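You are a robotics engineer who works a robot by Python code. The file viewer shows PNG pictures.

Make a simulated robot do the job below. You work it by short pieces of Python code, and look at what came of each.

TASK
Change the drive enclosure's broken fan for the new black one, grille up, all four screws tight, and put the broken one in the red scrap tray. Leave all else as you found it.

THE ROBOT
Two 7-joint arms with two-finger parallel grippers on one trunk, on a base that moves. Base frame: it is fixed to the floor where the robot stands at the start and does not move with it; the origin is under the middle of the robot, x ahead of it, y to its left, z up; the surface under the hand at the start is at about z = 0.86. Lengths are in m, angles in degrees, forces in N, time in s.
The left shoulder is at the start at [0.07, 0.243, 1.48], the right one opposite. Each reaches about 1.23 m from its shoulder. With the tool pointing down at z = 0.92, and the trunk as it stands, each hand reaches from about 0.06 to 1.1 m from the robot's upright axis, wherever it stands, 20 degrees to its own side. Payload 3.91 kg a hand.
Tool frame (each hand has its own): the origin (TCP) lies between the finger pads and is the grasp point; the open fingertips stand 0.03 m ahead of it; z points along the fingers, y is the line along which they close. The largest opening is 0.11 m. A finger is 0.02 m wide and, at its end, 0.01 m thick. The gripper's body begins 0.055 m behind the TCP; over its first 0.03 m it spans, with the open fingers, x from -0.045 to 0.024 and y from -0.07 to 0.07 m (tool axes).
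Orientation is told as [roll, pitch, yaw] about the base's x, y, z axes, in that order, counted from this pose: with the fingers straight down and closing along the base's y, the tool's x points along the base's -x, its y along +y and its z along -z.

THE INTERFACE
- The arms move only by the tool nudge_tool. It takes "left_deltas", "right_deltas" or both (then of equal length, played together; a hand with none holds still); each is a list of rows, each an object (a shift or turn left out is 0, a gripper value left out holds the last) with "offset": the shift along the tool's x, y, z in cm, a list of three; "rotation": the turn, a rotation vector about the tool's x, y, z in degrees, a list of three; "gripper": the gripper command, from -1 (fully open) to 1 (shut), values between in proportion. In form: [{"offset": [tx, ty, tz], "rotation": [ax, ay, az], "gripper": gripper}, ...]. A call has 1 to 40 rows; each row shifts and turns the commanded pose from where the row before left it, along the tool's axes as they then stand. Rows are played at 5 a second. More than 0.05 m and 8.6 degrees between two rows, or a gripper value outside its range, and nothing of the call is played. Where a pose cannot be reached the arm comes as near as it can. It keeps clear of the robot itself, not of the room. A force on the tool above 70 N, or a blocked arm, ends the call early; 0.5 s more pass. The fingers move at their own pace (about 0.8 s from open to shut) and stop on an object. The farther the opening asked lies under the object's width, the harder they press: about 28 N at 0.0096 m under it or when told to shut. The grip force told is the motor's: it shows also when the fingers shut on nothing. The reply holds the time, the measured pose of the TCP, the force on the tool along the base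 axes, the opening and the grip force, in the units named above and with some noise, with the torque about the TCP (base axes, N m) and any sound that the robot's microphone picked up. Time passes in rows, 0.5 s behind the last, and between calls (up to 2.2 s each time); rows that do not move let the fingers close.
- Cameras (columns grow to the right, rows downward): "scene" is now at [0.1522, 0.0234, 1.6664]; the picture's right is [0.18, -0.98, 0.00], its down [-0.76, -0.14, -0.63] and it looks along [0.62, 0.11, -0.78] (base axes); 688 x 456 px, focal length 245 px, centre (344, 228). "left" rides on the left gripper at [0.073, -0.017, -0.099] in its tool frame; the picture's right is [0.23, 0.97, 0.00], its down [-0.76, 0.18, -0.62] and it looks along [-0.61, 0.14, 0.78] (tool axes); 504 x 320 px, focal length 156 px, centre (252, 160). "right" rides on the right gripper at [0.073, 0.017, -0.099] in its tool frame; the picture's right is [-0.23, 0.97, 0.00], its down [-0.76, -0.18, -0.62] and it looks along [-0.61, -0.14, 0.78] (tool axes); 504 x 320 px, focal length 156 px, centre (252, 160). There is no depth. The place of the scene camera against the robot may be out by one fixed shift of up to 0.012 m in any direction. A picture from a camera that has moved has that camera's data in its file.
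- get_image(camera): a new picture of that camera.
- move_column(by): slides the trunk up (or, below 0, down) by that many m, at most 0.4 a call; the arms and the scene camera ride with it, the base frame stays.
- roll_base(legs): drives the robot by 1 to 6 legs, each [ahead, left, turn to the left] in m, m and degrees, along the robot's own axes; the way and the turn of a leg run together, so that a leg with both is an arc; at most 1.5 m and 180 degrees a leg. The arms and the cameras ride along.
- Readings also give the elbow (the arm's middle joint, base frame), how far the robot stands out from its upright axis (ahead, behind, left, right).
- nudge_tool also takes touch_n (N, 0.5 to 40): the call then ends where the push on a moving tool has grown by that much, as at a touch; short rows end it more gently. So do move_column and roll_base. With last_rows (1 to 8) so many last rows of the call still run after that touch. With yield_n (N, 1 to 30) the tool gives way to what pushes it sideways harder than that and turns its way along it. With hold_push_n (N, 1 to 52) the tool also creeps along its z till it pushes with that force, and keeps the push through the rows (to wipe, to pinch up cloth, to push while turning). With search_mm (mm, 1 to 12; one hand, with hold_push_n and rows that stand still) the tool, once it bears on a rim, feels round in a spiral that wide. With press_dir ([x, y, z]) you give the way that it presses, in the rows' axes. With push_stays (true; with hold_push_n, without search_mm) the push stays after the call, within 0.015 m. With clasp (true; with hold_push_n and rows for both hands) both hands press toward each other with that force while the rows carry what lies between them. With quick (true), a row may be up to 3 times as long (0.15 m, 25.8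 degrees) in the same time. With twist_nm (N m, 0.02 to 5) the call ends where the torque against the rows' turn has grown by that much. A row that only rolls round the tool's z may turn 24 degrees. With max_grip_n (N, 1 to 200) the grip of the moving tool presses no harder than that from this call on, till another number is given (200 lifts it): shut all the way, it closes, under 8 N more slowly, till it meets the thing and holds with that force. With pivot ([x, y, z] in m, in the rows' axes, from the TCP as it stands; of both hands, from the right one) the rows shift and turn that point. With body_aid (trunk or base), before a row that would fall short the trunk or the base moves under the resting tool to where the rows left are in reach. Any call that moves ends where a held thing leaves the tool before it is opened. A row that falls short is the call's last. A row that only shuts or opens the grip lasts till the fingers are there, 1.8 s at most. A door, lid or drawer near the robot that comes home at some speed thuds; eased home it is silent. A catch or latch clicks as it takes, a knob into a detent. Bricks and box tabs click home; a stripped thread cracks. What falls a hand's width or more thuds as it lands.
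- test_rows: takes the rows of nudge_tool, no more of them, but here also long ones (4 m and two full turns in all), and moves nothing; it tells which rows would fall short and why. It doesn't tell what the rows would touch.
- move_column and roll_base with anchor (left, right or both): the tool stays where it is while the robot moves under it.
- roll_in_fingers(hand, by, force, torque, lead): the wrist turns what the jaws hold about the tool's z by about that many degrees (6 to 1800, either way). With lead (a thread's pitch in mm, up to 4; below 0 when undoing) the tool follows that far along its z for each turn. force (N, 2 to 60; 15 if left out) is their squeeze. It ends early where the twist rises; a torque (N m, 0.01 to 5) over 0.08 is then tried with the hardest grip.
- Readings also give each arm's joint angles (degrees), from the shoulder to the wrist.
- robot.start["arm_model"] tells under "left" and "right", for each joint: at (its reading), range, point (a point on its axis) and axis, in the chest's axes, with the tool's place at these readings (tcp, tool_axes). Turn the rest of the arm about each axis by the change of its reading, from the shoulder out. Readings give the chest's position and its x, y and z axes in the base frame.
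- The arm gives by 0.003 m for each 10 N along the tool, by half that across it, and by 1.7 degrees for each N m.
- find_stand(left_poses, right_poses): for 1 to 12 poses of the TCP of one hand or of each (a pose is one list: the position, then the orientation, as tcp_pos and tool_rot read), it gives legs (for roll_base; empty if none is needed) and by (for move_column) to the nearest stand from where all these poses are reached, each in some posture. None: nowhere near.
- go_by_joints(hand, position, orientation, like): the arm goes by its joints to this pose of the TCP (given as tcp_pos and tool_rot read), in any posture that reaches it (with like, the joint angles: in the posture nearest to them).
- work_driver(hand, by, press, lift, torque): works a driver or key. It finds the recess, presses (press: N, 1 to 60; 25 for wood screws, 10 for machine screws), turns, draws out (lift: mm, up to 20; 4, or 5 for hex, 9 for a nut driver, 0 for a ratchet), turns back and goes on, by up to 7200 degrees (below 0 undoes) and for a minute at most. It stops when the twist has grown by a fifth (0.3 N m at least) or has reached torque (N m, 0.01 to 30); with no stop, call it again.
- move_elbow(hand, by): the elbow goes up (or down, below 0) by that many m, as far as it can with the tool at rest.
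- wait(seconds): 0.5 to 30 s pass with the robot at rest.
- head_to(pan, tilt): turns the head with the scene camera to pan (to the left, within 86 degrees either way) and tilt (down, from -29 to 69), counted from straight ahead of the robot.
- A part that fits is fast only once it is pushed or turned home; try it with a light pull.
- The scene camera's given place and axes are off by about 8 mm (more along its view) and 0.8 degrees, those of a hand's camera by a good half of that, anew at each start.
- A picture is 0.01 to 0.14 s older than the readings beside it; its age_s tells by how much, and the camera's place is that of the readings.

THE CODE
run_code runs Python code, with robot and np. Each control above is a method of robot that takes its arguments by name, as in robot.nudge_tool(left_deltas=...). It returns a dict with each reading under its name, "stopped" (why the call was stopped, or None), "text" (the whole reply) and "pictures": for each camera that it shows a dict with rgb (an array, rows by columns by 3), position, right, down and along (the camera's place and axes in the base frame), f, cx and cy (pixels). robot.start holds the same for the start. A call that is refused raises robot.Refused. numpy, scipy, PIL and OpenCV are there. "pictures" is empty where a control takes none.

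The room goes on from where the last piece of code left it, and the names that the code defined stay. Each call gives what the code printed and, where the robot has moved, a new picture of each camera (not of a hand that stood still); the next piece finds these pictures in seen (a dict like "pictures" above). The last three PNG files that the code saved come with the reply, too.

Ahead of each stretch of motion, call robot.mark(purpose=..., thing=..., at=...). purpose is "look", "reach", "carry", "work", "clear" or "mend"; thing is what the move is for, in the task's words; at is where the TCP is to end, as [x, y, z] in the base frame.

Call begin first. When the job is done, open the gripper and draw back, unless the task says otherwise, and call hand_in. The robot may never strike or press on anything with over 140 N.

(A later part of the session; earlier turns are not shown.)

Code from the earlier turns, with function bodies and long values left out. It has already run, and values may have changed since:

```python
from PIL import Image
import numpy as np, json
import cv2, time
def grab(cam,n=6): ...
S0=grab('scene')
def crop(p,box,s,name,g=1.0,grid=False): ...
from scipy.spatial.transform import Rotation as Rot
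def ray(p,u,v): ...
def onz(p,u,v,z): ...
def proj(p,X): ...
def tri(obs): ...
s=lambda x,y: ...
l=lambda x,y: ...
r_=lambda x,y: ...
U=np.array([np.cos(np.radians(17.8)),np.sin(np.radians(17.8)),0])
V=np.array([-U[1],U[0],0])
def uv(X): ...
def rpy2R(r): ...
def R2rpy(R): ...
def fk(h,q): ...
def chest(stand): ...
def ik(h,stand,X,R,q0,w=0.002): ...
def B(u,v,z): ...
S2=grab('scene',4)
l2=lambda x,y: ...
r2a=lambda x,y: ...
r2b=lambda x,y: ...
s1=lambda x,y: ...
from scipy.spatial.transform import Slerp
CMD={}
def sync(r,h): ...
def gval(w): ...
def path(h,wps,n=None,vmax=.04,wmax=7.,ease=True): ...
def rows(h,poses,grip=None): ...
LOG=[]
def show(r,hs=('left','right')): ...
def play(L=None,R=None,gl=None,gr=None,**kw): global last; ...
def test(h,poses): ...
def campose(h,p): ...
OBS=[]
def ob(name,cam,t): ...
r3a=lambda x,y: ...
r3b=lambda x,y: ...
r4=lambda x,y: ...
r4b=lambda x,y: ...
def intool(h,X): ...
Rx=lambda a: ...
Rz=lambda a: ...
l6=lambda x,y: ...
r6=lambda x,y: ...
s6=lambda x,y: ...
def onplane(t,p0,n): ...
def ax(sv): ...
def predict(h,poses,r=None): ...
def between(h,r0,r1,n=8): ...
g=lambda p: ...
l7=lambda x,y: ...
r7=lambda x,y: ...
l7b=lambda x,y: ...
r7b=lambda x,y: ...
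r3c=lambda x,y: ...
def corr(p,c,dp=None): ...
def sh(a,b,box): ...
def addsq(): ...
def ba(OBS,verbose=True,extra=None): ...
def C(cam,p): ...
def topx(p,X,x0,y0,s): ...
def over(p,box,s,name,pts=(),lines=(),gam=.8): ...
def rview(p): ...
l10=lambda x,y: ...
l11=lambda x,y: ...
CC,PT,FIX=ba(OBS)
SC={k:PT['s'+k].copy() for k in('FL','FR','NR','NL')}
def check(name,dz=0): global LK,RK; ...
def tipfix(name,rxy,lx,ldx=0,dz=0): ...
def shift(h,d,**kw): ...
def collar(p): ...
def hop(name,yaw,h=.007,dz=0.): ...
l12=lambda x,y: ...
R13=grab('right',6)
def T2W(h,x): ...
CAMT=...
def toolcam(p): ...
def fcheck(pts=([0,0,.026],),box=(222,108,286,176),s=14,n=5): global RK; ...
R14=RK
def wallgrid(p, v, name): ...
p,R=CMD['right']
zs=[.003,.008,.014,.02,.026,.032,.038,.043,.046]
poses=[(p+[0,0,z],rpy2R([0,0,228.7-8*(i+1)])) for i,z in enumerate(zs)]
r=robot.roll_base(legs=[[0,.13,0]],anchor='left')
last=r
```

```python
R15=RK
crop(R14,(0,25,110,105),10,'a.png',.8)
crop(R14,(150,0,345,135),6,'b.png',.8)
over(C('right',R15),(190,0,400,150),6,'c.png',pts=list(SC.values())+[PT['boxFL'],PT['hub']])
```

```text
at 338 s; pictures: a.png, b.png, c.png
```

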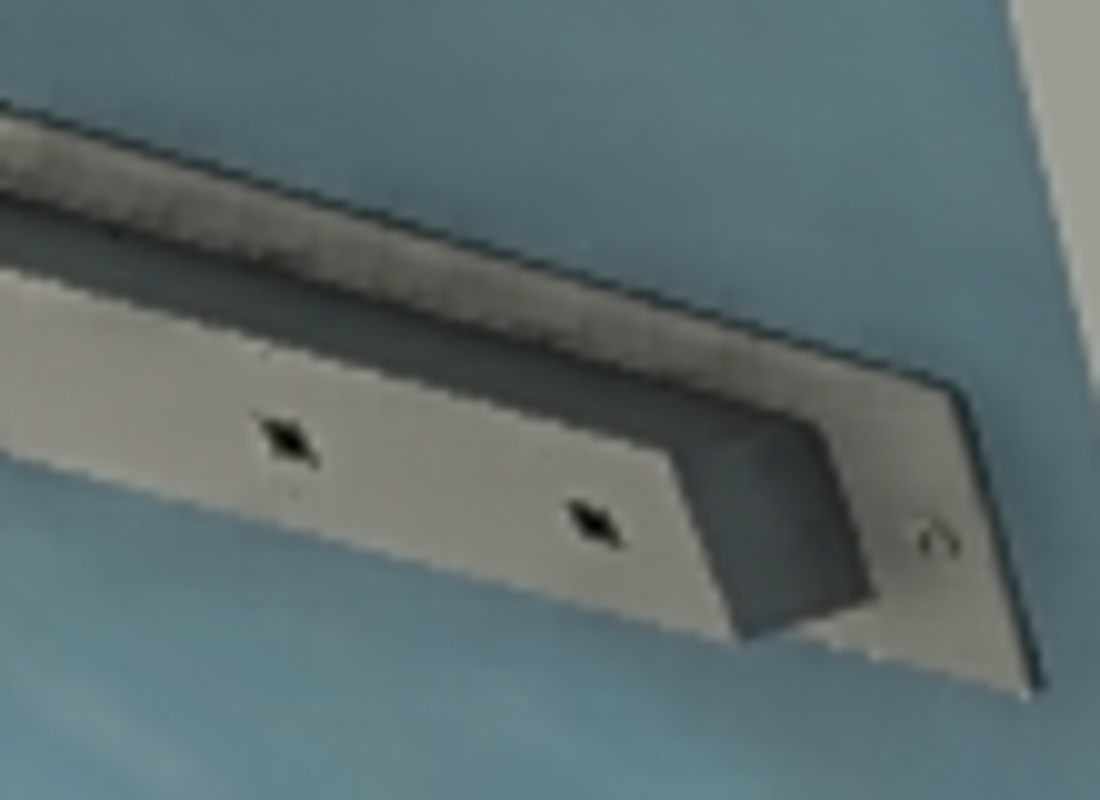

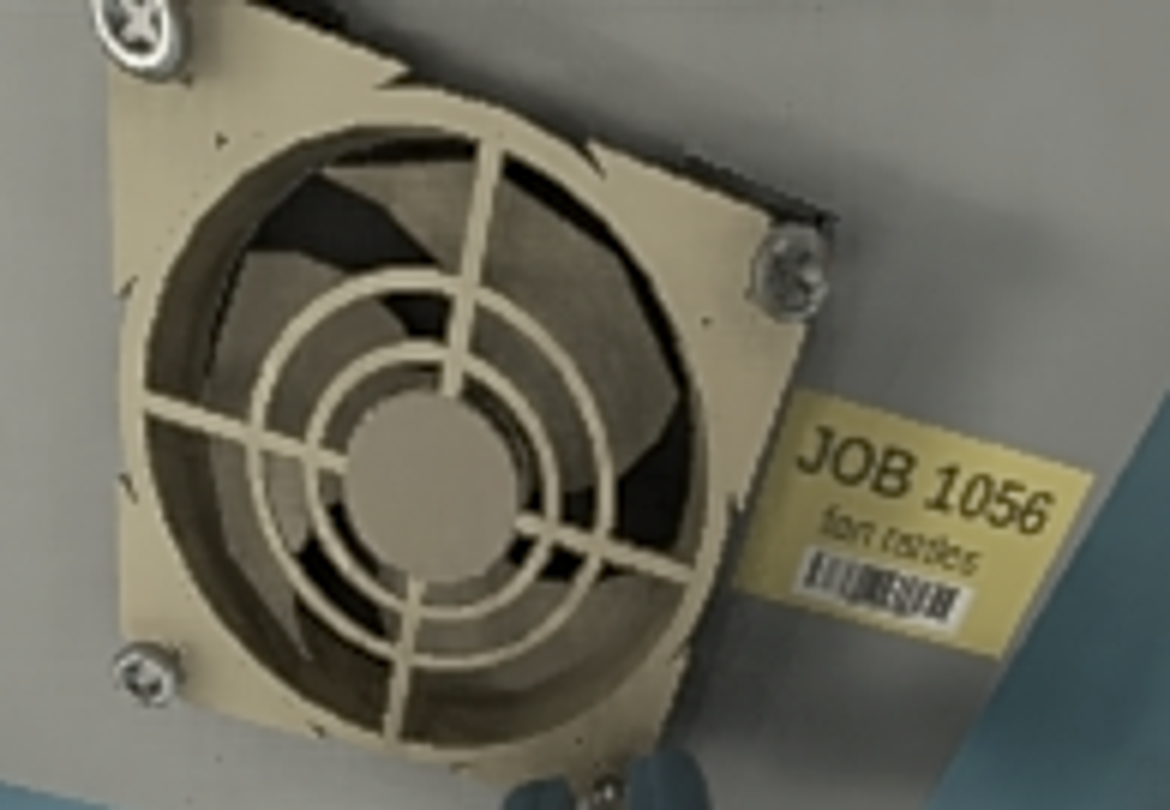

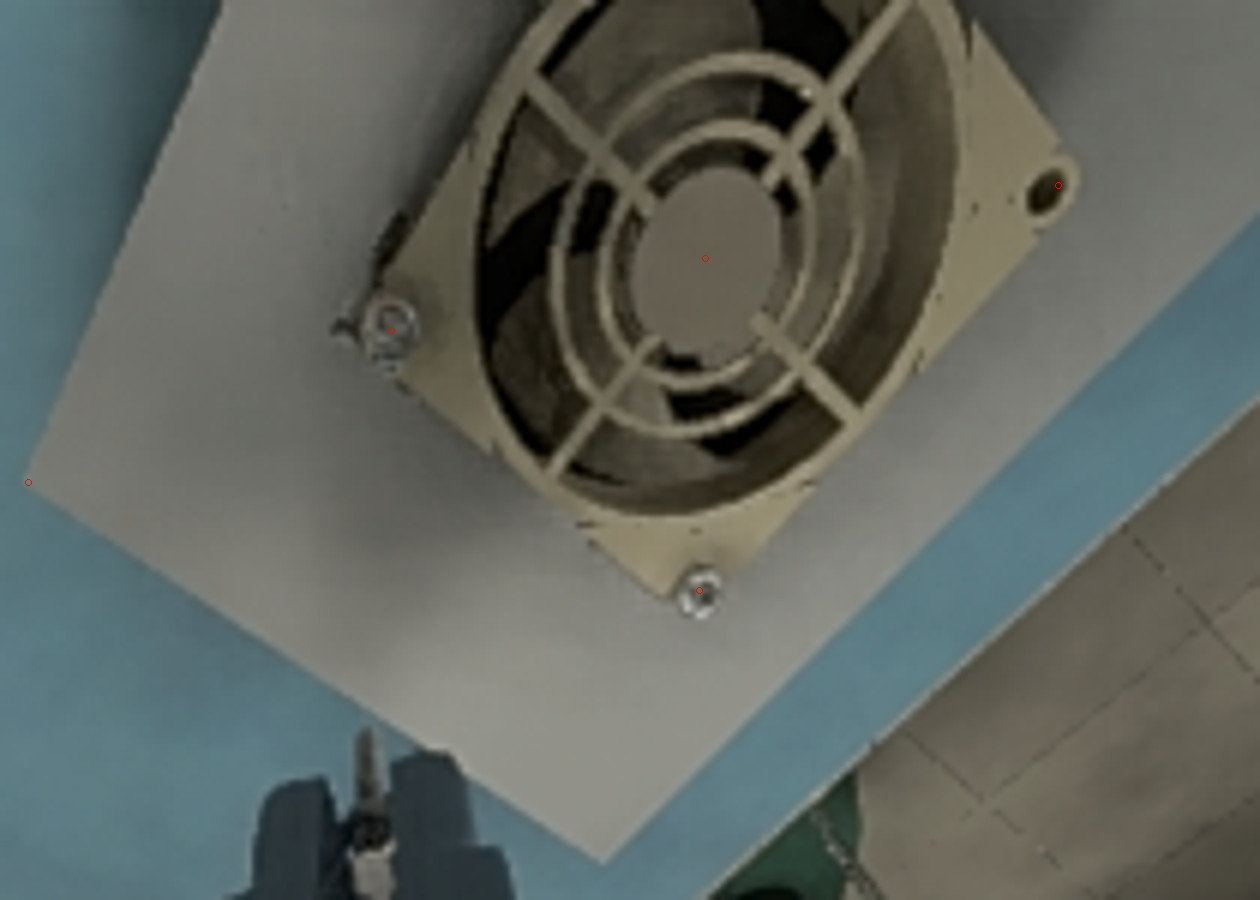

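```python
r14a=lambda x,y:(R14,x/10,25+y/10); r14b=lambda x,y:(R14,150+x/6,y/6); r15=lambda x,y:(R15,190+x/6,y/6); r13=lambda x,y:(R13,165+x/7,55+y/7)
for n,xy in dict(h3=(287,440),h4=(595,523),stFR=(958,390)).items(): ob(n,'right',r14a(*xy))
for n,xy in dict(hub=(432,487),lab2=(1093,471),lab1=(996,660)).items(): ob(n,'right',r14b(*xy))
for n,xy in dict(hub=(707,261),boxFL=(25,484),boxNL=(604,864)).items(): ob(n,'right',r15(*xy))
for n,xy in dict(lab2=(72,150),lab1=(267,73),lab4=(413,416),lab3=(251,467)).items(): ob(n,'right',r13(*xy))
def ex(c,Pn):
    hs=[Pn['h%d'%i] for i in(1,2,3,4)];res=[]
    for i in range(3): res.append((hs[i][2]-hs[i+1][2])/.0002)
    for i in range(2): res+=list((hs[i]+hs[i+2]-2*hs[i+1])[:2]/.0002)
    res.append((Pn['boxNL'][2]-Pn['boxFL'][2])/.0003)
    return res
CC,PT,FIX=ba(OBS,extra=ex)
SC={k:PT['s'+k].copy() for k in('FL','FR','NR','NL')}
print(corr(CAMT,CC['right'])['position'])
```

```text
left [-2.8 -3.1  8.2] [-0.33 -0.07 -0.23] sd [0.8 1.1 1.1] [0.16 0.1  0.09]
right [0.9 0.4 1.4] [-0.18 -0.39  0.4 ] sd [0.5 0.9 0.8] [0.13 0.1  0.09]
rms 0.19167050752147116 [('lab2', 5, array([-0.7, -0.4]))]
boxFL [0.7221 0.3807 0.9354] [0.5 0.5 1. ]
boxFR [0.7852 0.1903 0.935 ] [0.5 0.4 1. ]
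boxNL [0.5715 0.3307 0.9355] [0.7 0.6 1. ]
boxNR [0.6327 0.1409 0.9349] [0.5 0.6 1. ]
card [0.7895 0.6386 0.8619] [1.8 1.5 3. ]
h1 [0.5231 0.5093 0.8875] [0.8 0.7 1.1]
h2 [0.5324 0.4808 0.8875] [0.7 0.6 1. ]
h3 [0.5417 0.4524 0.8875] [0.7 0.6 1. ]
h4 [0.551  0.4239 0.8875] [0.7 0.6 1. ]
hub [0.6776 0.2606 0.9577] [0.4 0.4 1.3]
lab1 [0.7045 0.1663 0.9353] [0.4 0.4 1. ]
lab2 [0.733  0.1774 0.9353] [0.4 0.4 1. ]
lab3 [0.7145 0.2241 0.9352] [0.4 0.4 1. ]
lab4 [0.6867 0.213  0.9355] [0.4 0.5 1.1]
nFL [0.7245 0.0386 0.8851] [0.5 0.6 1.3]
nFR [ 0.7554 -0.0259  0.8851] [0.6 0.6 1.3]
nNL [0.66   0.0077 0.8851] [0.5 0.6 1.3]
nNR [ 0.6909 -0.0568  0.8851] [0.6 0.6 1.3]
sFL [0.7001 0.3059 0.9624] [0.4 0.4 1. ]
sFR [0.7225 0.2379 0.9624] [0.4 0.4 1. ]
sNL [0.6323 0.2836 0.9625] [0.4 0.4 1. ]
sNR [0.6546 0.2157 0.9624] [0.4 0.4 1. ]
stFR [0.5758 0.4062 0.8602] [0.7 1.  1.9]
tip [0.7001 0.4574 0.8649] [0.6 0.7 1.4]
pic shifts [[0.3, 0.5, 0.5], [-0.4, -0.2, 0.7], [0.2, 0.0, -0.1], [-0.0, 0.4, -0.5], [0.1, -0.0, -0.1], [-1.3, 0.1, 0.4], [-0.1, -0.1, -0.0], [-0.0, 0.5, 0.0], [1.0, -0.5, 0.6], [0.3, -0.7, -0.3], [-0.8, 0.6, 0.1], [-0.4, -0.2, -0.1], [0.6, -0.1, -0.4], [-0.4, 0.2, -0.7], [0.7, -0.5, 0.0]]
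[ 0.0724  0.0186 -0.098 ]
at 338 s; pictures: none, as the robot has not moved
```

```python
HS={i:PT['h%d'%i].copy() for i in(1,2,3,4)}
STIP=np.array([0,0,.0585])
def to_hover(P_,yaw,stip=None,h=.005,via=None,grip=None):
    stip=STIP if stip is None else stip
    R=rpy2R([0,0,yaw]);tgt=P_+[0,0,h]-R@stip;p0,R0_=CMD['right']
    wps=list(via or [])
    wps+=[(tgt+[0,0,.022]+.06*(np.r_[(p0-tgt)[:2],0]),R),(tgt,R)]
    return path('right',wps,vmax=.035,wmax=7.5),tgt
pr,tgt=to_hover(HS[1],107.8,via=[([.60,.42,1.03],rpy2R([0,0,132]))])
robot.mark(purpose='carry',thing='near right fan screw to the screw stand',at=[float(x) for x in tgt])
r=play(R=pr)
def hcheck(Pw,stip=None,box=(232,100,272,150),s=20,n=6):
    global RK
    stip=STIP if stip is None else stip
    RK=grab('right',n);q=toolcam(RK);Rt=rpy2R(last['right_tool_rot']);pt=np.array(last['right_tcp_pos'])
    x=Rt.T@(Pw-pt);print('hole in tool by reading',(x*1000).round(1))
    over(q,box,s,'a.png',pts=[stip,np.array([stip[0],stip[1],x[2]]),np.array([0,0,.026])],gam=.7)
    return q,x[2]
q,hz=hcheck(HS[1])
```

```text
t 340.5 stopped None
right [0.5223 0.509  0.9519] [0.1, 0.1, 107.8] err mm [-0.8 -0.3  0.9] F [0.1, 0.2, 0.2] T [0.01, -0.02, 0.01] w 0.0082 12.9 
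   q [37.9, 19.2, -74.0, 110.9, 42.0, -101.0, -28.2] elbow uv [ 0.39 -0.1   1.08]
  >> right joints allow a turn about the tool's z of: [230.0, -170.0]
hole in tool by reading [-0.1 -1.  64.4]
at 340 s; pictures: scene, right, a.png
```

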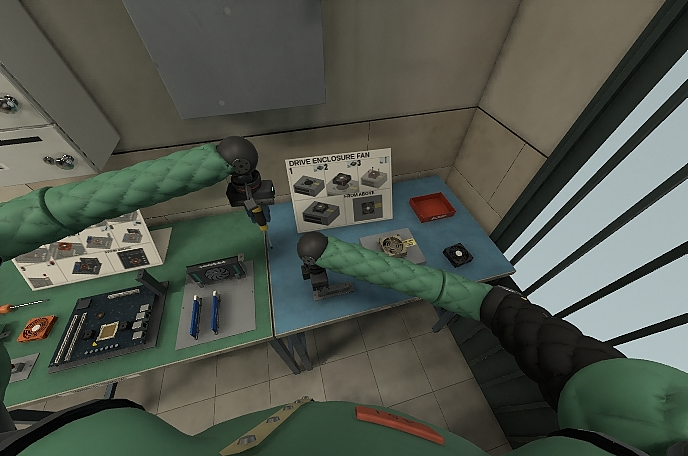

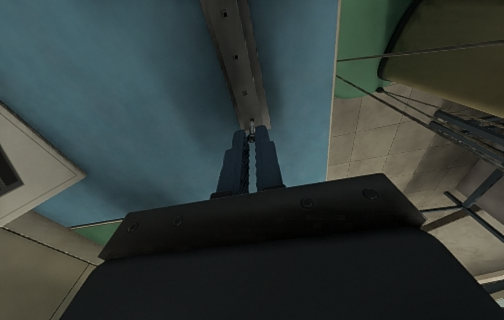

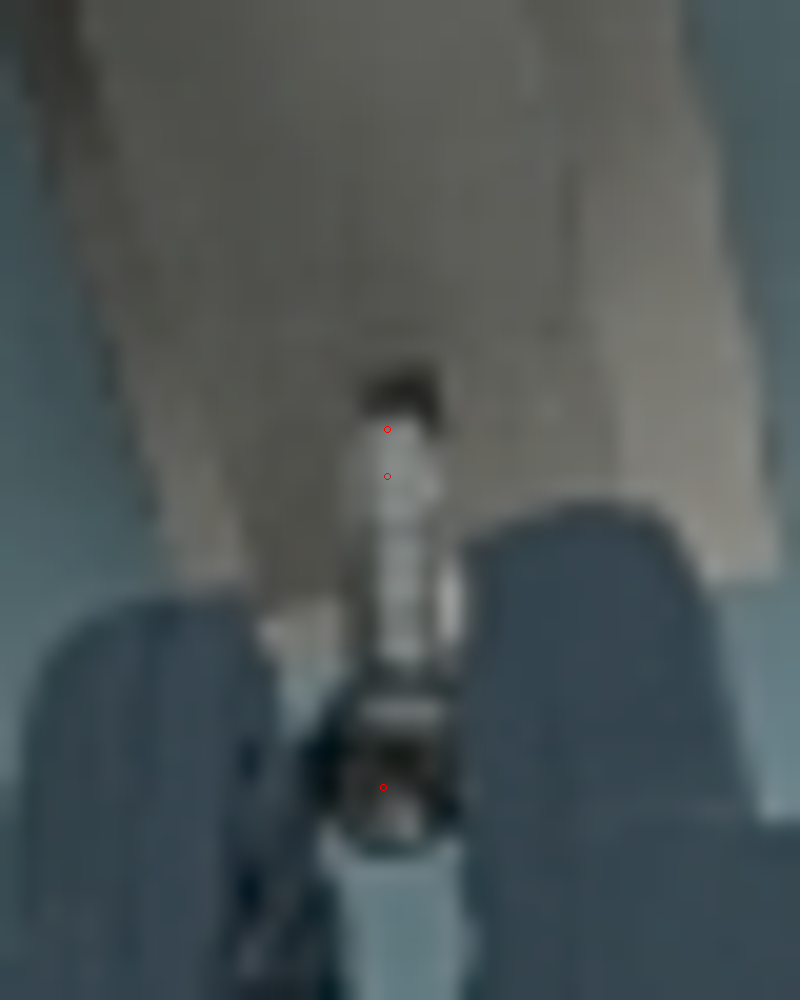

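```python
R16=RK
Rt=rpy2R(last['right_tool_rot']);pt=np.array(last['right_tcp_pos'])
over(q,(205,0,275,130),9,'a.png',pts=[Rt.T@(HS[i]-pt) for i in HS],gam=.6)
```

```text
at 340 s; pictures: a.png
```

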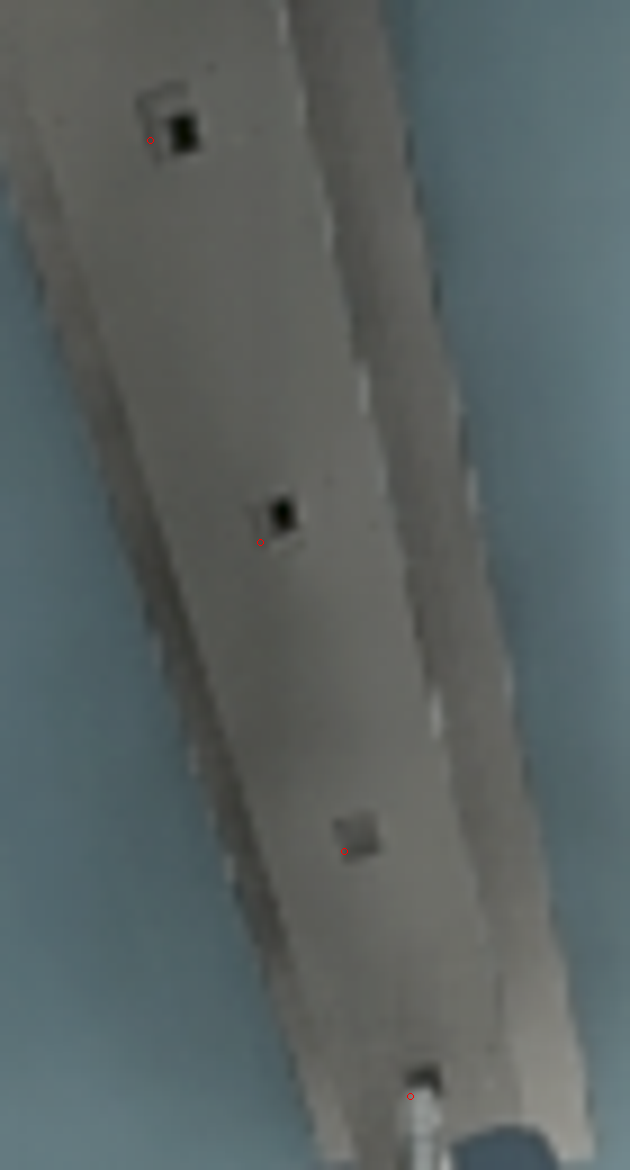

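```python
def down(dxy_tool,zs,touch=3.,grip=None,back=None,**kw):
    p,R=CMD['right'];p1=p+R@np.array([dxy_tool[0],dxy_tool[1],0])
    poses=[(np.array([p1[0],p1[1],z]),R) for z in zs]
    if back is not None:
        poses.append((poses[-1][0]+[0,0,back],R));kw['last_rows']=1
    r=play(R=poses,gr=grip,touch_n=touch,**kw)
    if 'touch' in r['text']: CMD['right'][0]=np.array([p1[0],p1[1],r['right_tcp_pos'][2]])
    return r
z0=CMD['right'][0][2]
zs=list(z0-np.r_[.002,.0035,.005,.0065,.008,.010,.013,.016,.019,.022,.025,.027,.029,.0305,.032,.0335,.035,.036])
r=down([0,.0002],zs)
q=fcheck()
```

```text
t 342.0 stopped stopped in row 5 (right hand): the force on the tool changed by as much as was asked; the commanded pose now lies on the row's line, as far along as the tool got
right [0.5238 0.509  0.9456] [0.1, 0.0, 107.9] err mm [ 0.9 -0.2 30.6] F [-0.4, 0.1, 1.2] T [0.01, 0.03, 0.02] w 0.0081 13.5 
   q [37.8, 19.2, -74.2, 110.4, 41.8, -100.4, -28.6] elbow uv [ 0.39 -0.1   1.08]
  >> right joints allow a turn about the tool's z of: [230.0, -170.0]
  >> stopped in row 5 (right hand): the force on the tool changed by as much as was asked; the commanded pose now lies on the row's line, as far along as the tool got
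at 342 s; pictures: scene, right, a.png
```

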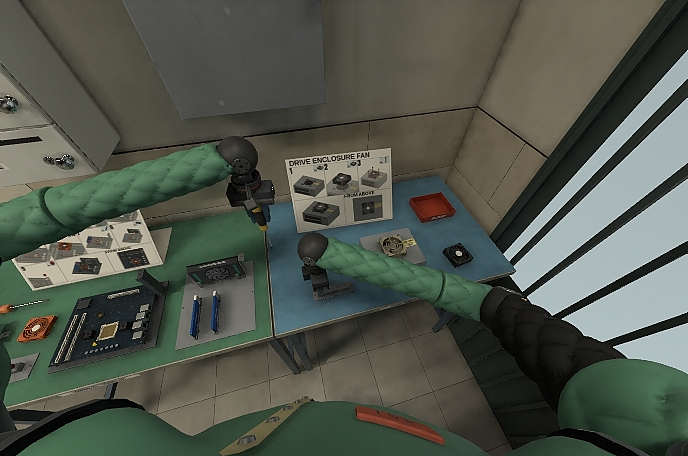

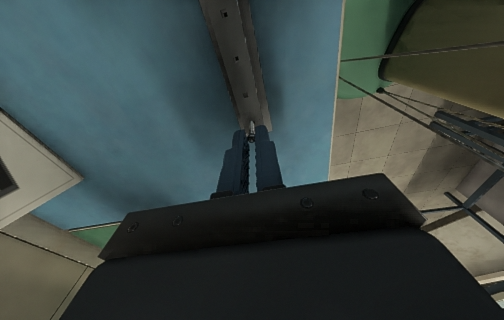

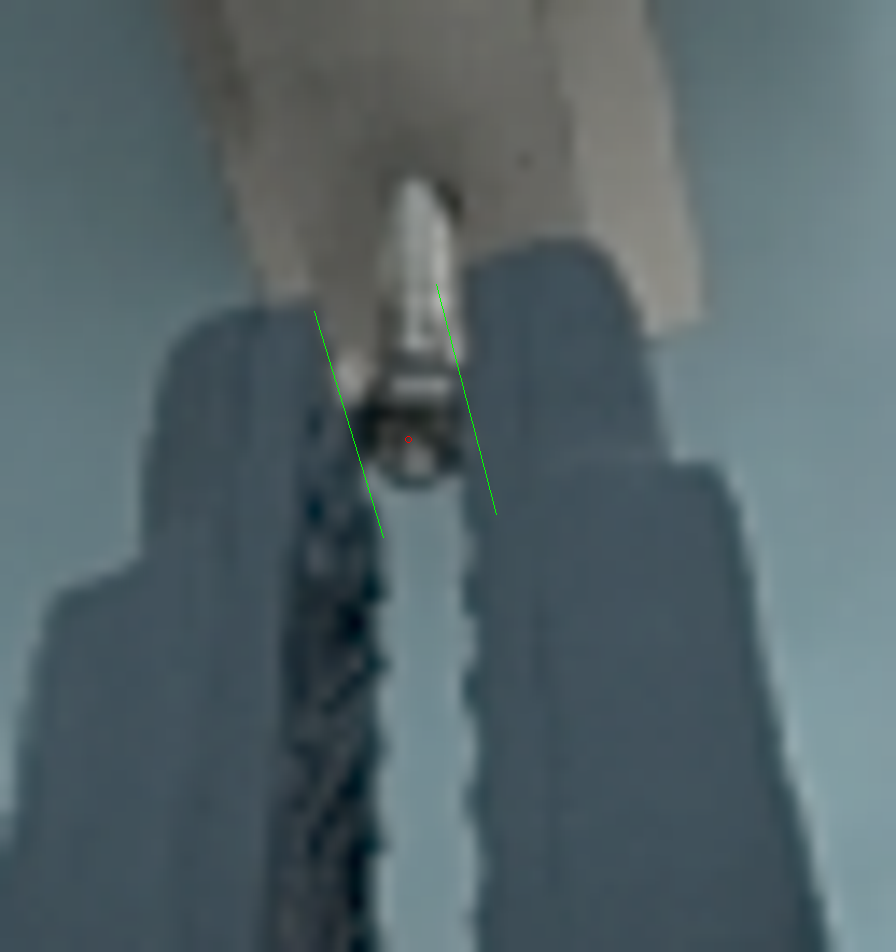

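```python
Rt=rpy2R(last['right_tool_rot']);pt=np.array(last['right_tcp_pos'])
over(q,(205,0,275,135),9,'a.png',pts=[Rt.T@(HS[i]-pt) for i in HS],gam=.6)
print([Rt.T@(HS[i]-pt) for i in HS])
```

```text
[array([-0.0005,  0.0005,  0.0581]), array([0.0294, 0.0004, 0.0581]), array([0.0594, 0.0003, 0.0581]), array([0.0894, 0.0002, 0.0581])]
at 342 s; pictures: a.png
```

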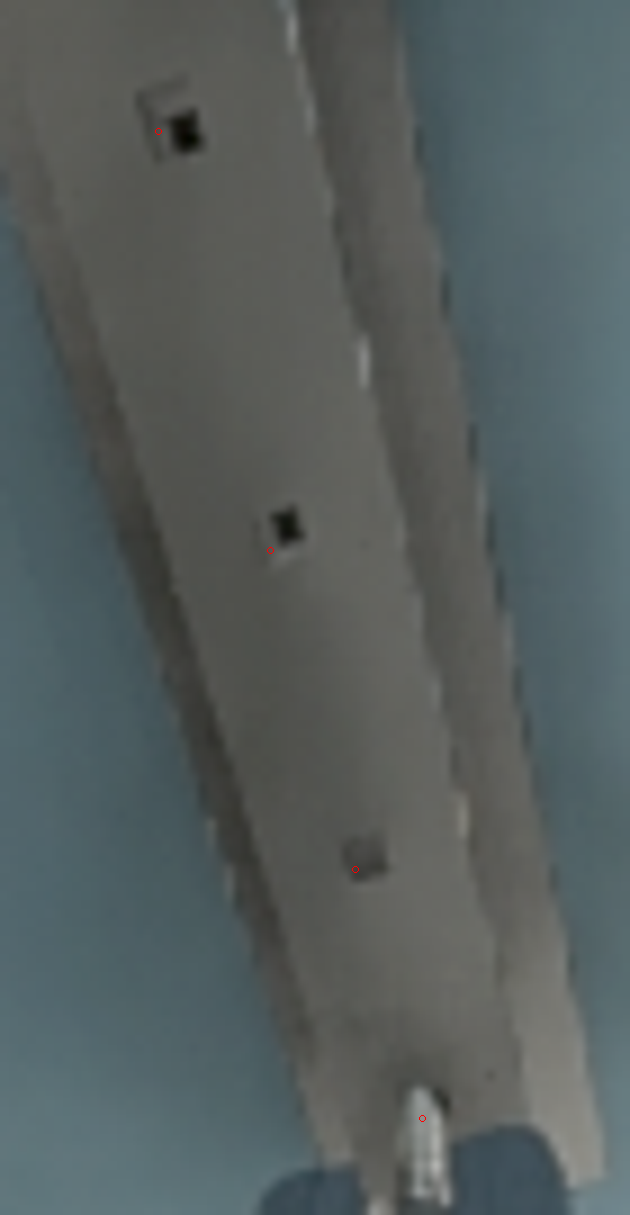

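```python
def creep(rows_xy,push=3.,still=6,**kw):
    global last
    rw=[{'offset':[float(a)*100,float(b)*100,0]} for a,b in rows_xy]+[{'offset':[0,0,0]}]*still
    r=robot.nudge_tool(right_deltas=rw,hold_push_n=push,**kw);last=r;LOG.append(r);show(r,['right']);sync(r,'right');return r
r=creep([(-.0002,.0004)]*3,push=2.5,still=8)
q=fcheck()
```

```text
t 344.6 stopped None
right [0.5204 0.5089 0.9378] [0.1, 0.0, 107.9] err mm [-3.4 -0.1 -7.8] F [0.5, -0.2, -1.4] T [-0.01, 0.01, 0.04] w 0.0081 13.2 
   q [37.4, 19.2, -74.5, 110.0, 41.3, -99.8, -28.6] elbow uv [ 0.39 -0.1   1.08]
  >> right joints allow a turn about the tool's z of: [180.0, -170.0]
at 345 s; pictures: scene, right, a.png
```

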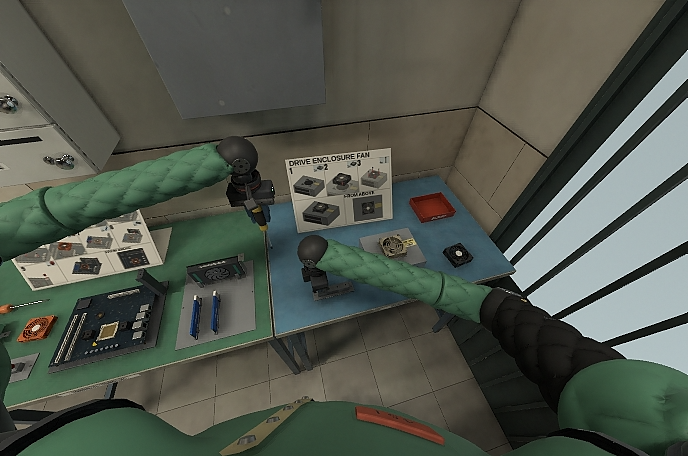

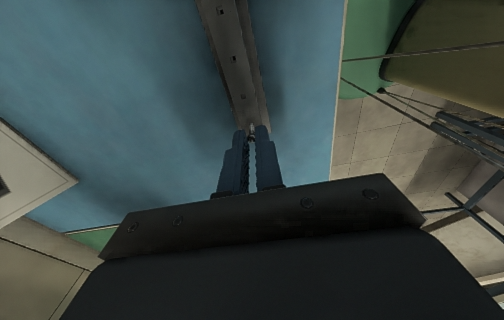

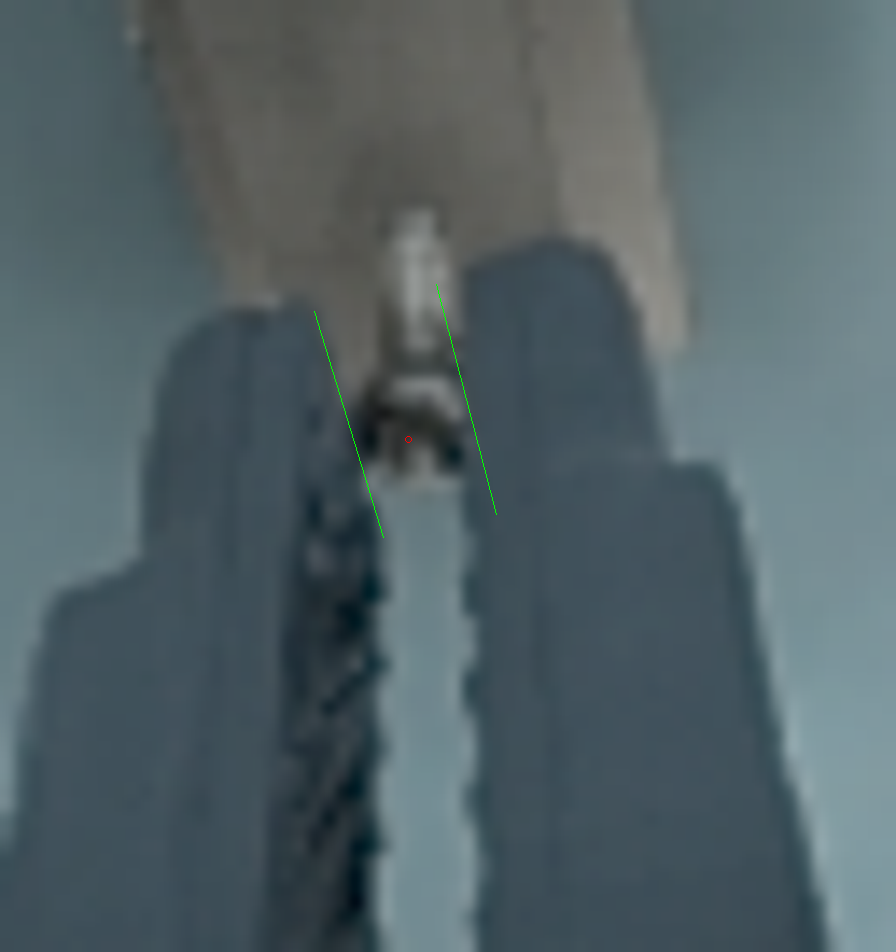

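```python
zs=[.934,.930,.926,.923,.921,.9195,.918,.9165,.915]
r=down([0,0],zs,touch=3.)
q=fcheck()
```

```text
t 346.0 stopped stopped in row 5 (right hand): the force on the tool changed by as much as was asked; the commanded pose now lies on the row's line, as far along as the tool got
right [0.5212 0.5096 0.9278] [0.1, 0.0, 107.9] err mm [ 0.8  0.7 12.8] F [-0.2, 0.5, 0.6] T [0.0, -0.01, 0.03] w 0.0081 13.5 
   q [37.1, 19.2, -74.9, 109.1, 40.8, -98.8, -29.0] elbow uv [ 0.38 -0.1   1.07]
  >> right joints allow a turn about the tool's z of: [180.0, -170.0]
  >> stopped in row 5 (right hand): the force on the tool changed by as much as was asked; the commanded pose now lies on the row's line, as far along as the tool got
at 346 s; pictures: scene, right, a.png
```

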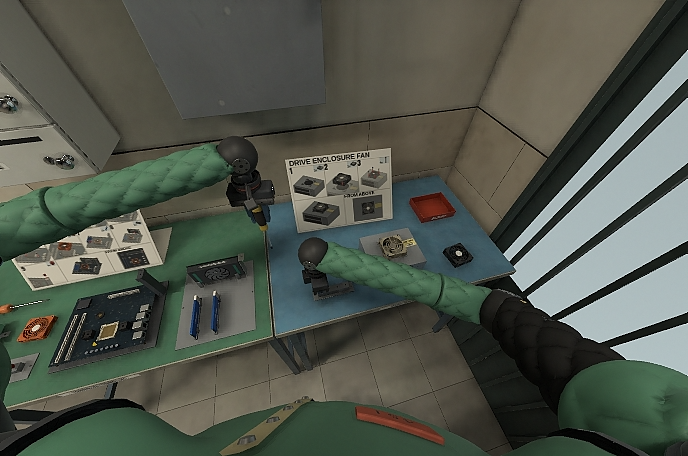

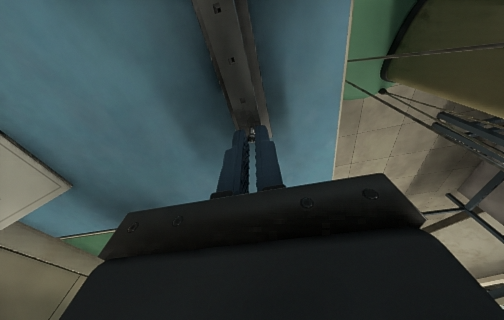

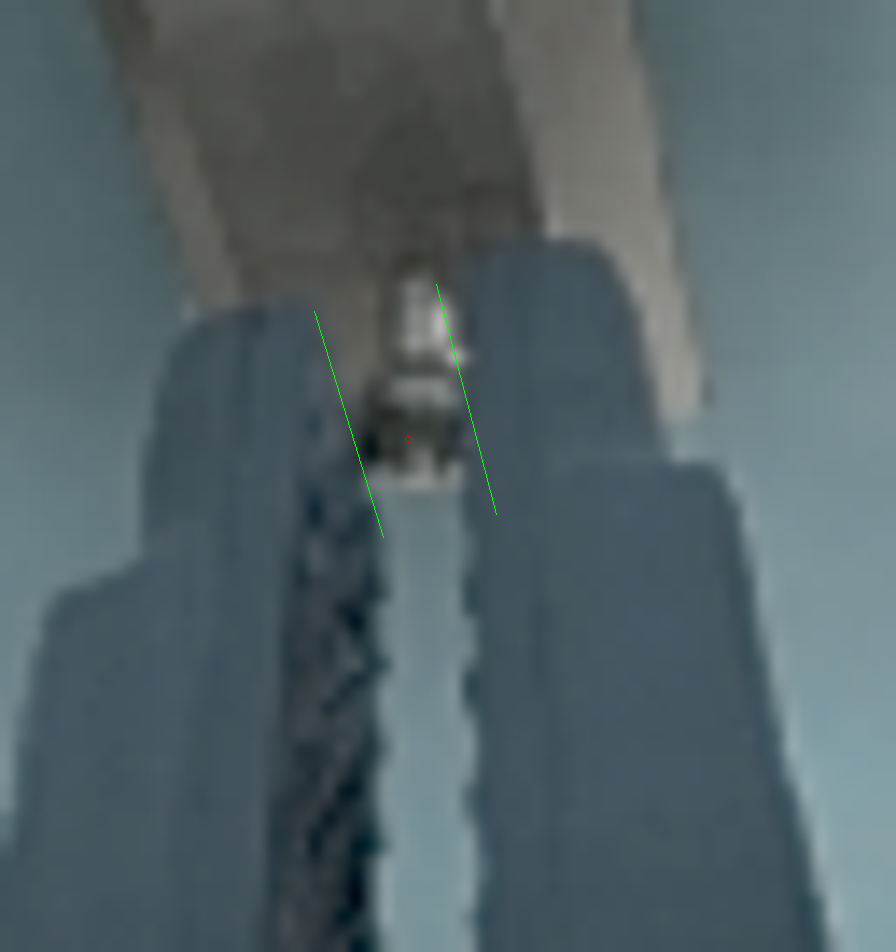

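```python
ST={1:np.array([.5212,.5096,.9278])}
def leave_to(tgt,R,w_open=.02,w_end=.02,lift=.03,zc=1.03):
    p0,R0_=CMD['right'];sl=Slerp([0,1],Rot.from_matrix([R0_,R]))
    a=p0+[0,0,lift];m=p0+(tgt-p0)*.35;m[2]=max(zc,a[2]);b=p0+(tgt-p0)*.9;b[2]=max(zc,tgt[2]+.012)
    pr=[(p0,R0_)]+path('right',[(a,R0_),(m,sl(.4).as_matrix()),(b,sl(.92).as_matrix()),(tgt,R)],vmax=.036,wmax=7.5)
    gr=[gval(w_open)]*3+[gval(w_end)]*(len(pr)-3)
    return pr,gr
tgt=np.r_[SC['FR'][:2],1.003]
pr,gr=leave_to(tgt,rpy2R([0,0,18]))
print(len(pr),predict('right',pr)[-1])
robot.mark(purpose='reach',thing='far right fan screw',at=[float(x) for x in tgt])
r=play(R=pr,gr=gr)
def headcheck(zhead):
    global q
    Rt=rpy2R(last['right_tool_rot']);pt=np.array(last['right_tcp_pos']);hz=pt[2]-zhead
    q=fcheck(pts=([0,0,hz],),box=(227,108,277,158),s=18);return hz
def px2tool(x,y,z,box=(227,108),s=18):
    o,d=ray(q,box[0]+x/s,box[1]+y/s);return o+d*(z-o[2])/d[2]
hz=headcheck(.9624+.0014)
crop(grab('scene',3),(300,265,370,310),10,'b.png')
```

```text
17 (array([  31.2005,   28.9124,  -40.2783,  101.4385,   42.484 , -105.9338,   24.6297]), array([ 0.3076, -0.1763,  1.0823]))
t 350.0 stopped None
right [0.7214 0.2388 1.0021] [0.3, 0.1, 17.8] err mm [-1.1  0.9 -0.9] F [-0.2, 0.2, -0.4] T [-0.01, 0.03, 0.04] w 0.02 0.1 
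   q [38.9, 36.4, -52.9, 103.2, 52.0, -98.4, 32.8] elbow uv [ 0.31 -0.23  1.14]
  >> right joints allow a turn about the tool's z of: [160.0, -210.0]
at 350 s; pictures: scene, right, a.png, b.png
```

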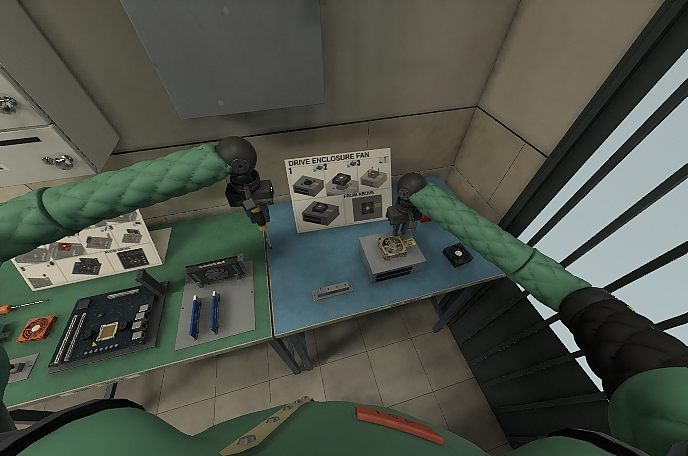

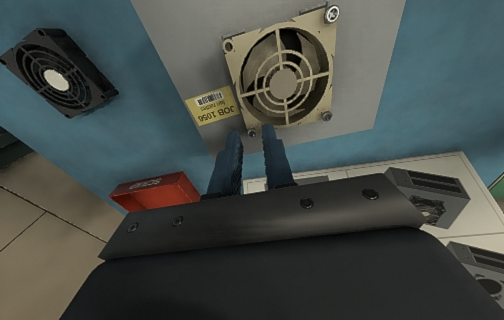

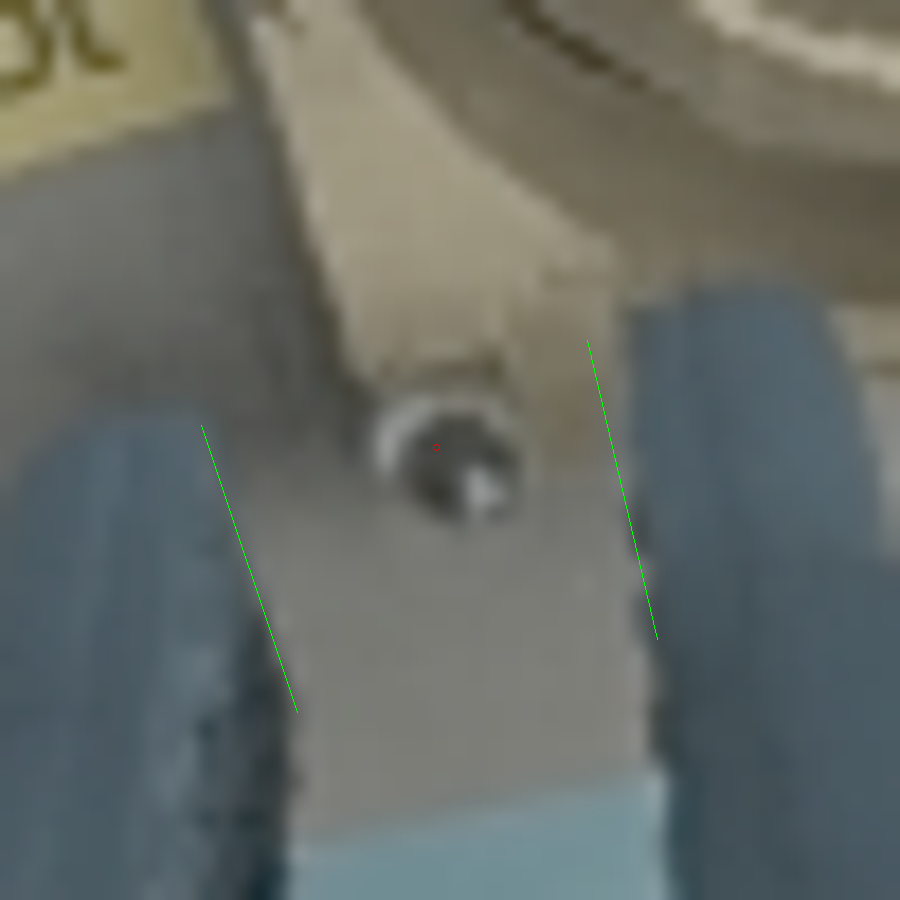

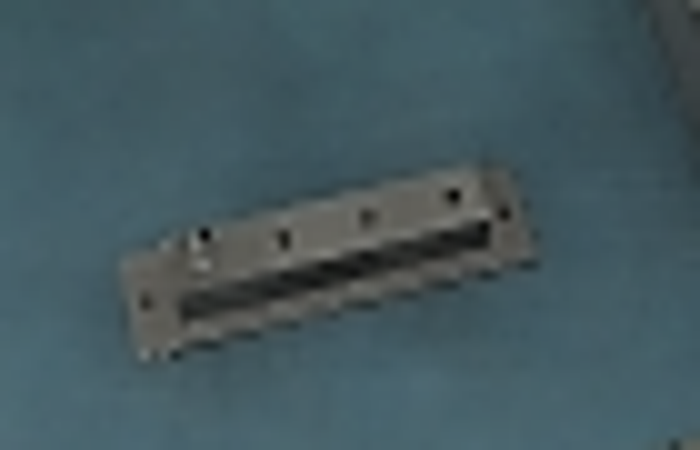

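```python
sync(last,'right')
def go_on_head(x,y,hz,zend=.9893):
    e=px2tool(x,y,hz)-[.0002,.0004,0];print('offset mm',(e*1000).round(1))
    z0=CMD['right'][0][2]
    zs=list(np.linspace(z0,zend+.003,4)[1:])+[zend+.0018,zend+.0008,zend,zend]
    r=down(e[:2],zs,touch=2.5,grip=gval(.016))
    return headcheck(.9624+.0014)
hz=go_on_head(453,468,hz)
```

```text
offset mm [-1.6  0.2 38.3]
t 351.7 stopped None
right [0.7242 0.2374 0.991 ] [0.1, -0.4, 17.7] err mm [ 1.3 -2.1  1.7] F [-0.3, -0.1, 0.3] T [-0.03, 0.02, -0.02] w 0.0161 0.1 
   q [38.4, 36.1, -53.3, 102.3, 51.0, -97.1, 32.3] elbow uv [ 0.31 -0.23  1.14]
  >> right joints allow a turn about the tool's z of: [160.0, -210.0]
at 352 s; pictures: scene, right, a.png
```

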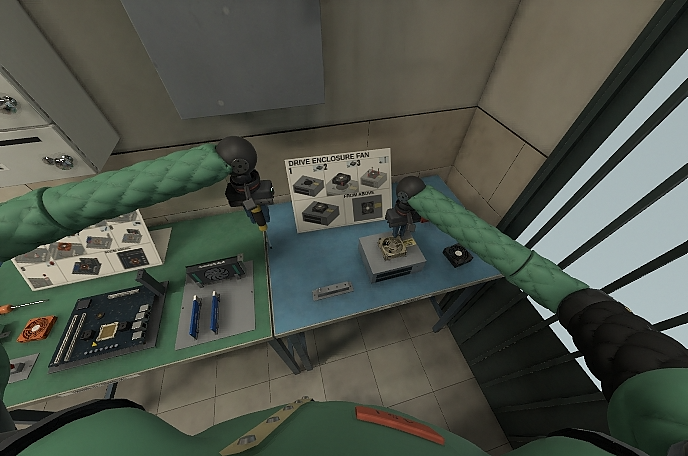

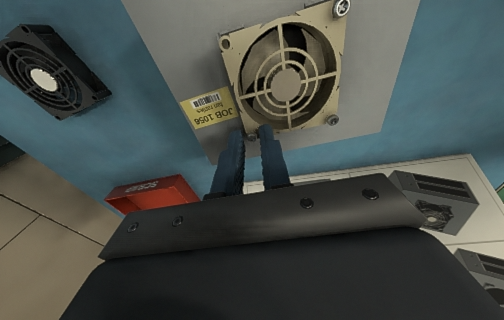

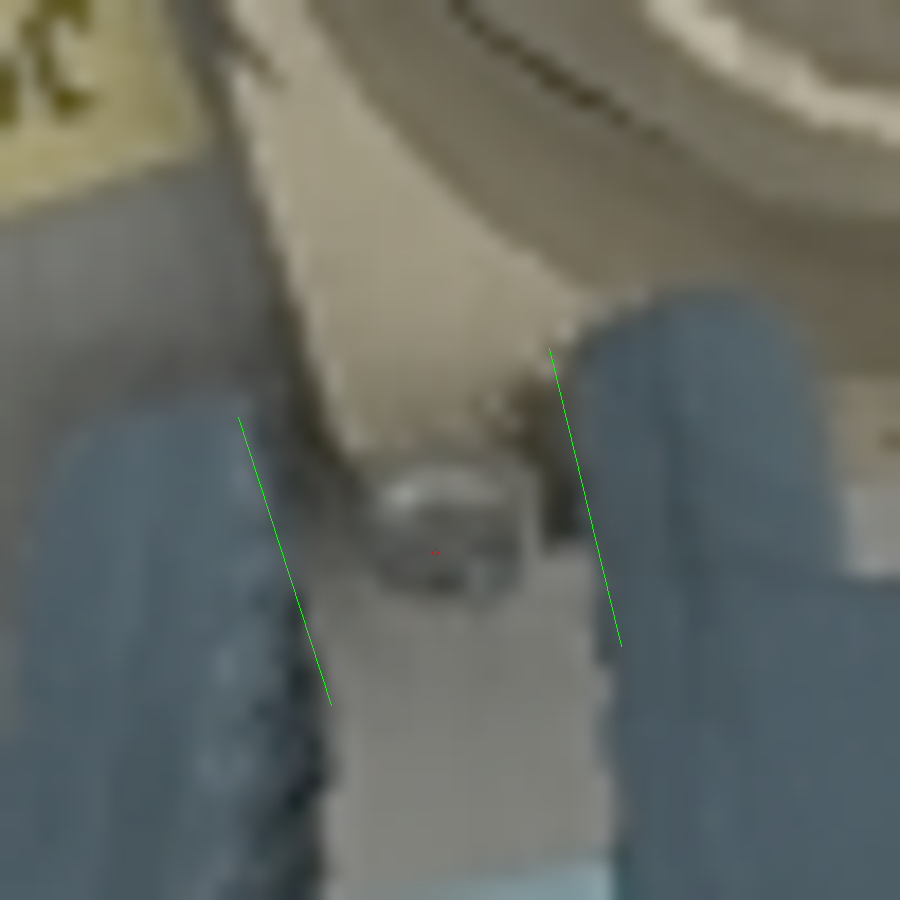

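```python
z0=CMD['right'][0][2]
r=down([0,0],list(z0-.0006*np.arange(1,8)),touch=2.,back=.0008)
if 'touch' in r['text']:
    robot.mark(purpose='work',thing='far right fan screw',at=[.723,.238,.993])
    r=robot.roll_in_fingers(hand='right',by=-1800,force=15,lead=-0.7);last=r;LOG.append(r)
    show(r,['right']);sync(r,'right')
    q=fcheck()
```

```text
t 353.1 stopped None
right [0.7223 0.2381 0.9896] [0.1, -0.4, 17.7] err mm [-0.6 -1.4  3.7] F [0.9, -1.0, 0.6] T [0.01, 0.03, 0.03] w 0.0161 0.1 
   q [38.4, 36.1, -53.3, 102.4, 51.0, -97.2, 32.4] elbow uv [ 0.31 -0.23  1.14]
  >> right joints allow a turn about the tool's z of: [160.0, -210.0]
  >> a touch in row 3; it went on from row 8
t 408.1 stopped it has come off its thread and is still held
right [0.7207 0.2374 0.999 ] [0.1, -0.2, -151.2] err mm [-2.2 -2.1  9.4] F [-0.4, -0.6, -1.4] T [-0.02, 0.01, 0.0] w 0.0079 21.5 
   q [55.5, 42.4, -76.4, 103.0, 62.9, -85.3, -150.0] elbow uv [ 0.35 -0.29  1.25]
  >> fingers rolled: -910.0
  >> strokes: 6
  >> stopped: it has come off its thread and is still held
at 408 s; pictures: scene, right, a.png
```

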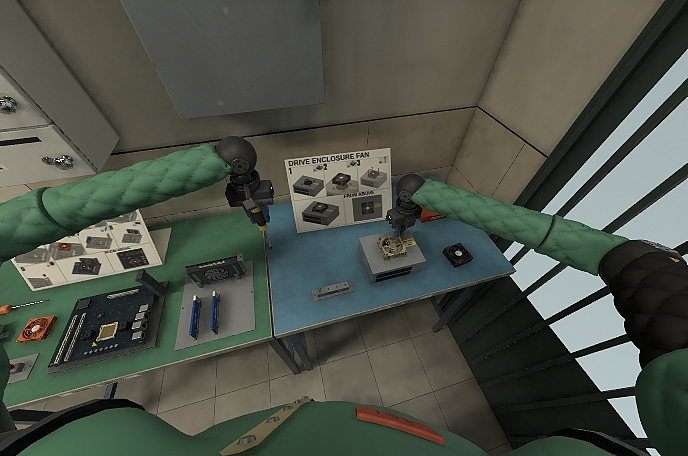

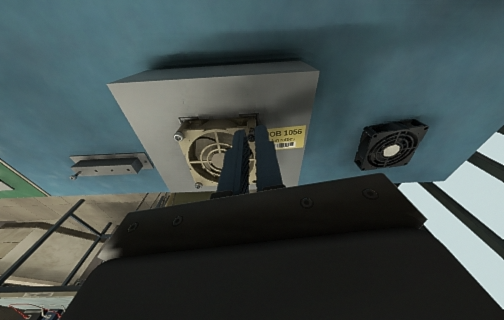

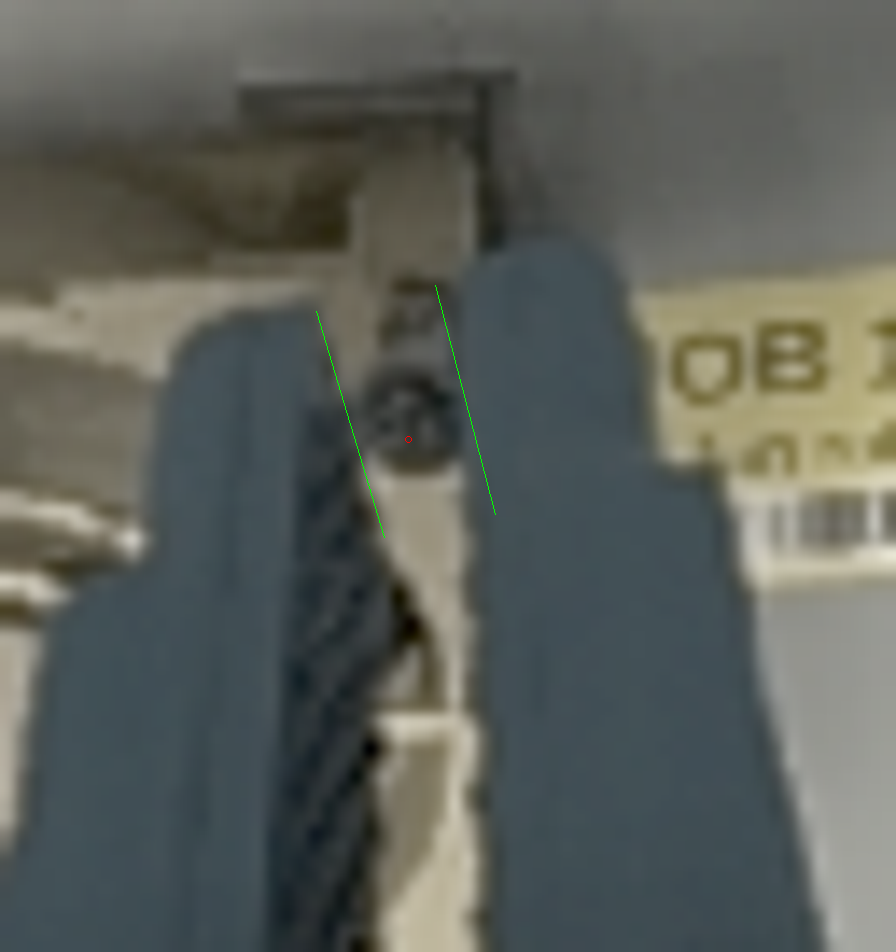

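```python
def yawof(R): 
    y=R2rpy(R)[2];return y+360 if y<-60 else y
def extract_to(Pw,yaw,h=.004,lift=.04,zc=1.035):
    p0,R0_=CMD['right'];y0=yawof(R0_);R=rpy2R([0,0,yaw]);tgt=Pw+[0,0,h]-R@STIP
    Y=lambda t:rpy2R([0,0,y0+(yaw-y0)*t])
    up=[(p0+[0,0,lift*t],Y(.33*t)) for t in(.08,.22,.4,.6,.8,1.)]
    keep=list(CMD['right']);CMD['right']=list(up[-1])
    a=up[-1][0];m=a+(tgt-a)*.15;m[2]=max(zc,a[2])+.008;m2=a+(tgt-a)*.62;m2[2]=max(zc-.008,tgt[2]+.02);b=a+(tgt-a)*.96;b[2]=tgt[2]+.022
    rest=path('right',[(m,Y(.48)),(m2,Y(.8)),(b,Y(.99)),(tgt,R)],vmax=.036,wmax=7.5)
    CMD['right']=keep
    return up+rest,tgt
pr,tgt=extract_to(HS[2],107.8)
robot.mark(purpose='carry',thing='far right fan screw to the screw stand',at=[float(x) for x in tgt])
r=play(R=pr)
def standcheck(i):
    global q,RK
    RK=grab('right',6);q=toolcam(RK);Rt=rpy2R(last['right_tool_rot']);pt=np.array(last['right_tcp_pos'])
    hs=[Rt.T@(HS[k]-pt) for k in HS];print('hole by reading',(hs[i-1]*1000).round(1))
    a=over(q,(232,100,272,150),20,'a.png',pts=[STIP,hs[i-1]],gam=.7)
    b=over(q,(215,25,275,150),8,'b.png',pts=hs,gam=.6)
    im=Image.new('RGB',(a.width+b.width,a.height));im.paste(a,(0,0));im.paste(b,(a.width,0));im.save('a.png');import os;os.remove('b.png')
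standcheck(2)
```

```text
t 412.4 stopped None
right [0.5341 0.4823 0.949 ] [-0.1, 0.0, 108.1] err mm [ 1.7  1.5 -1. ] F [0.4, 0.4, -0.3] T [0.01, -0.03, -0.03] w 0.0079 21.0 
   q [37.0, 21.6, -72.0, 111.5, 42.0, -100.4, -31.0] elbow uv [ 0.37 -0.12  1.08]
  >> right joints allow a turn about the tool's z of: [230.0, -180.0]
hole by reading [ 0.8  2.2 61.5]
at 412 s; pictures: scene, right, a.png
```

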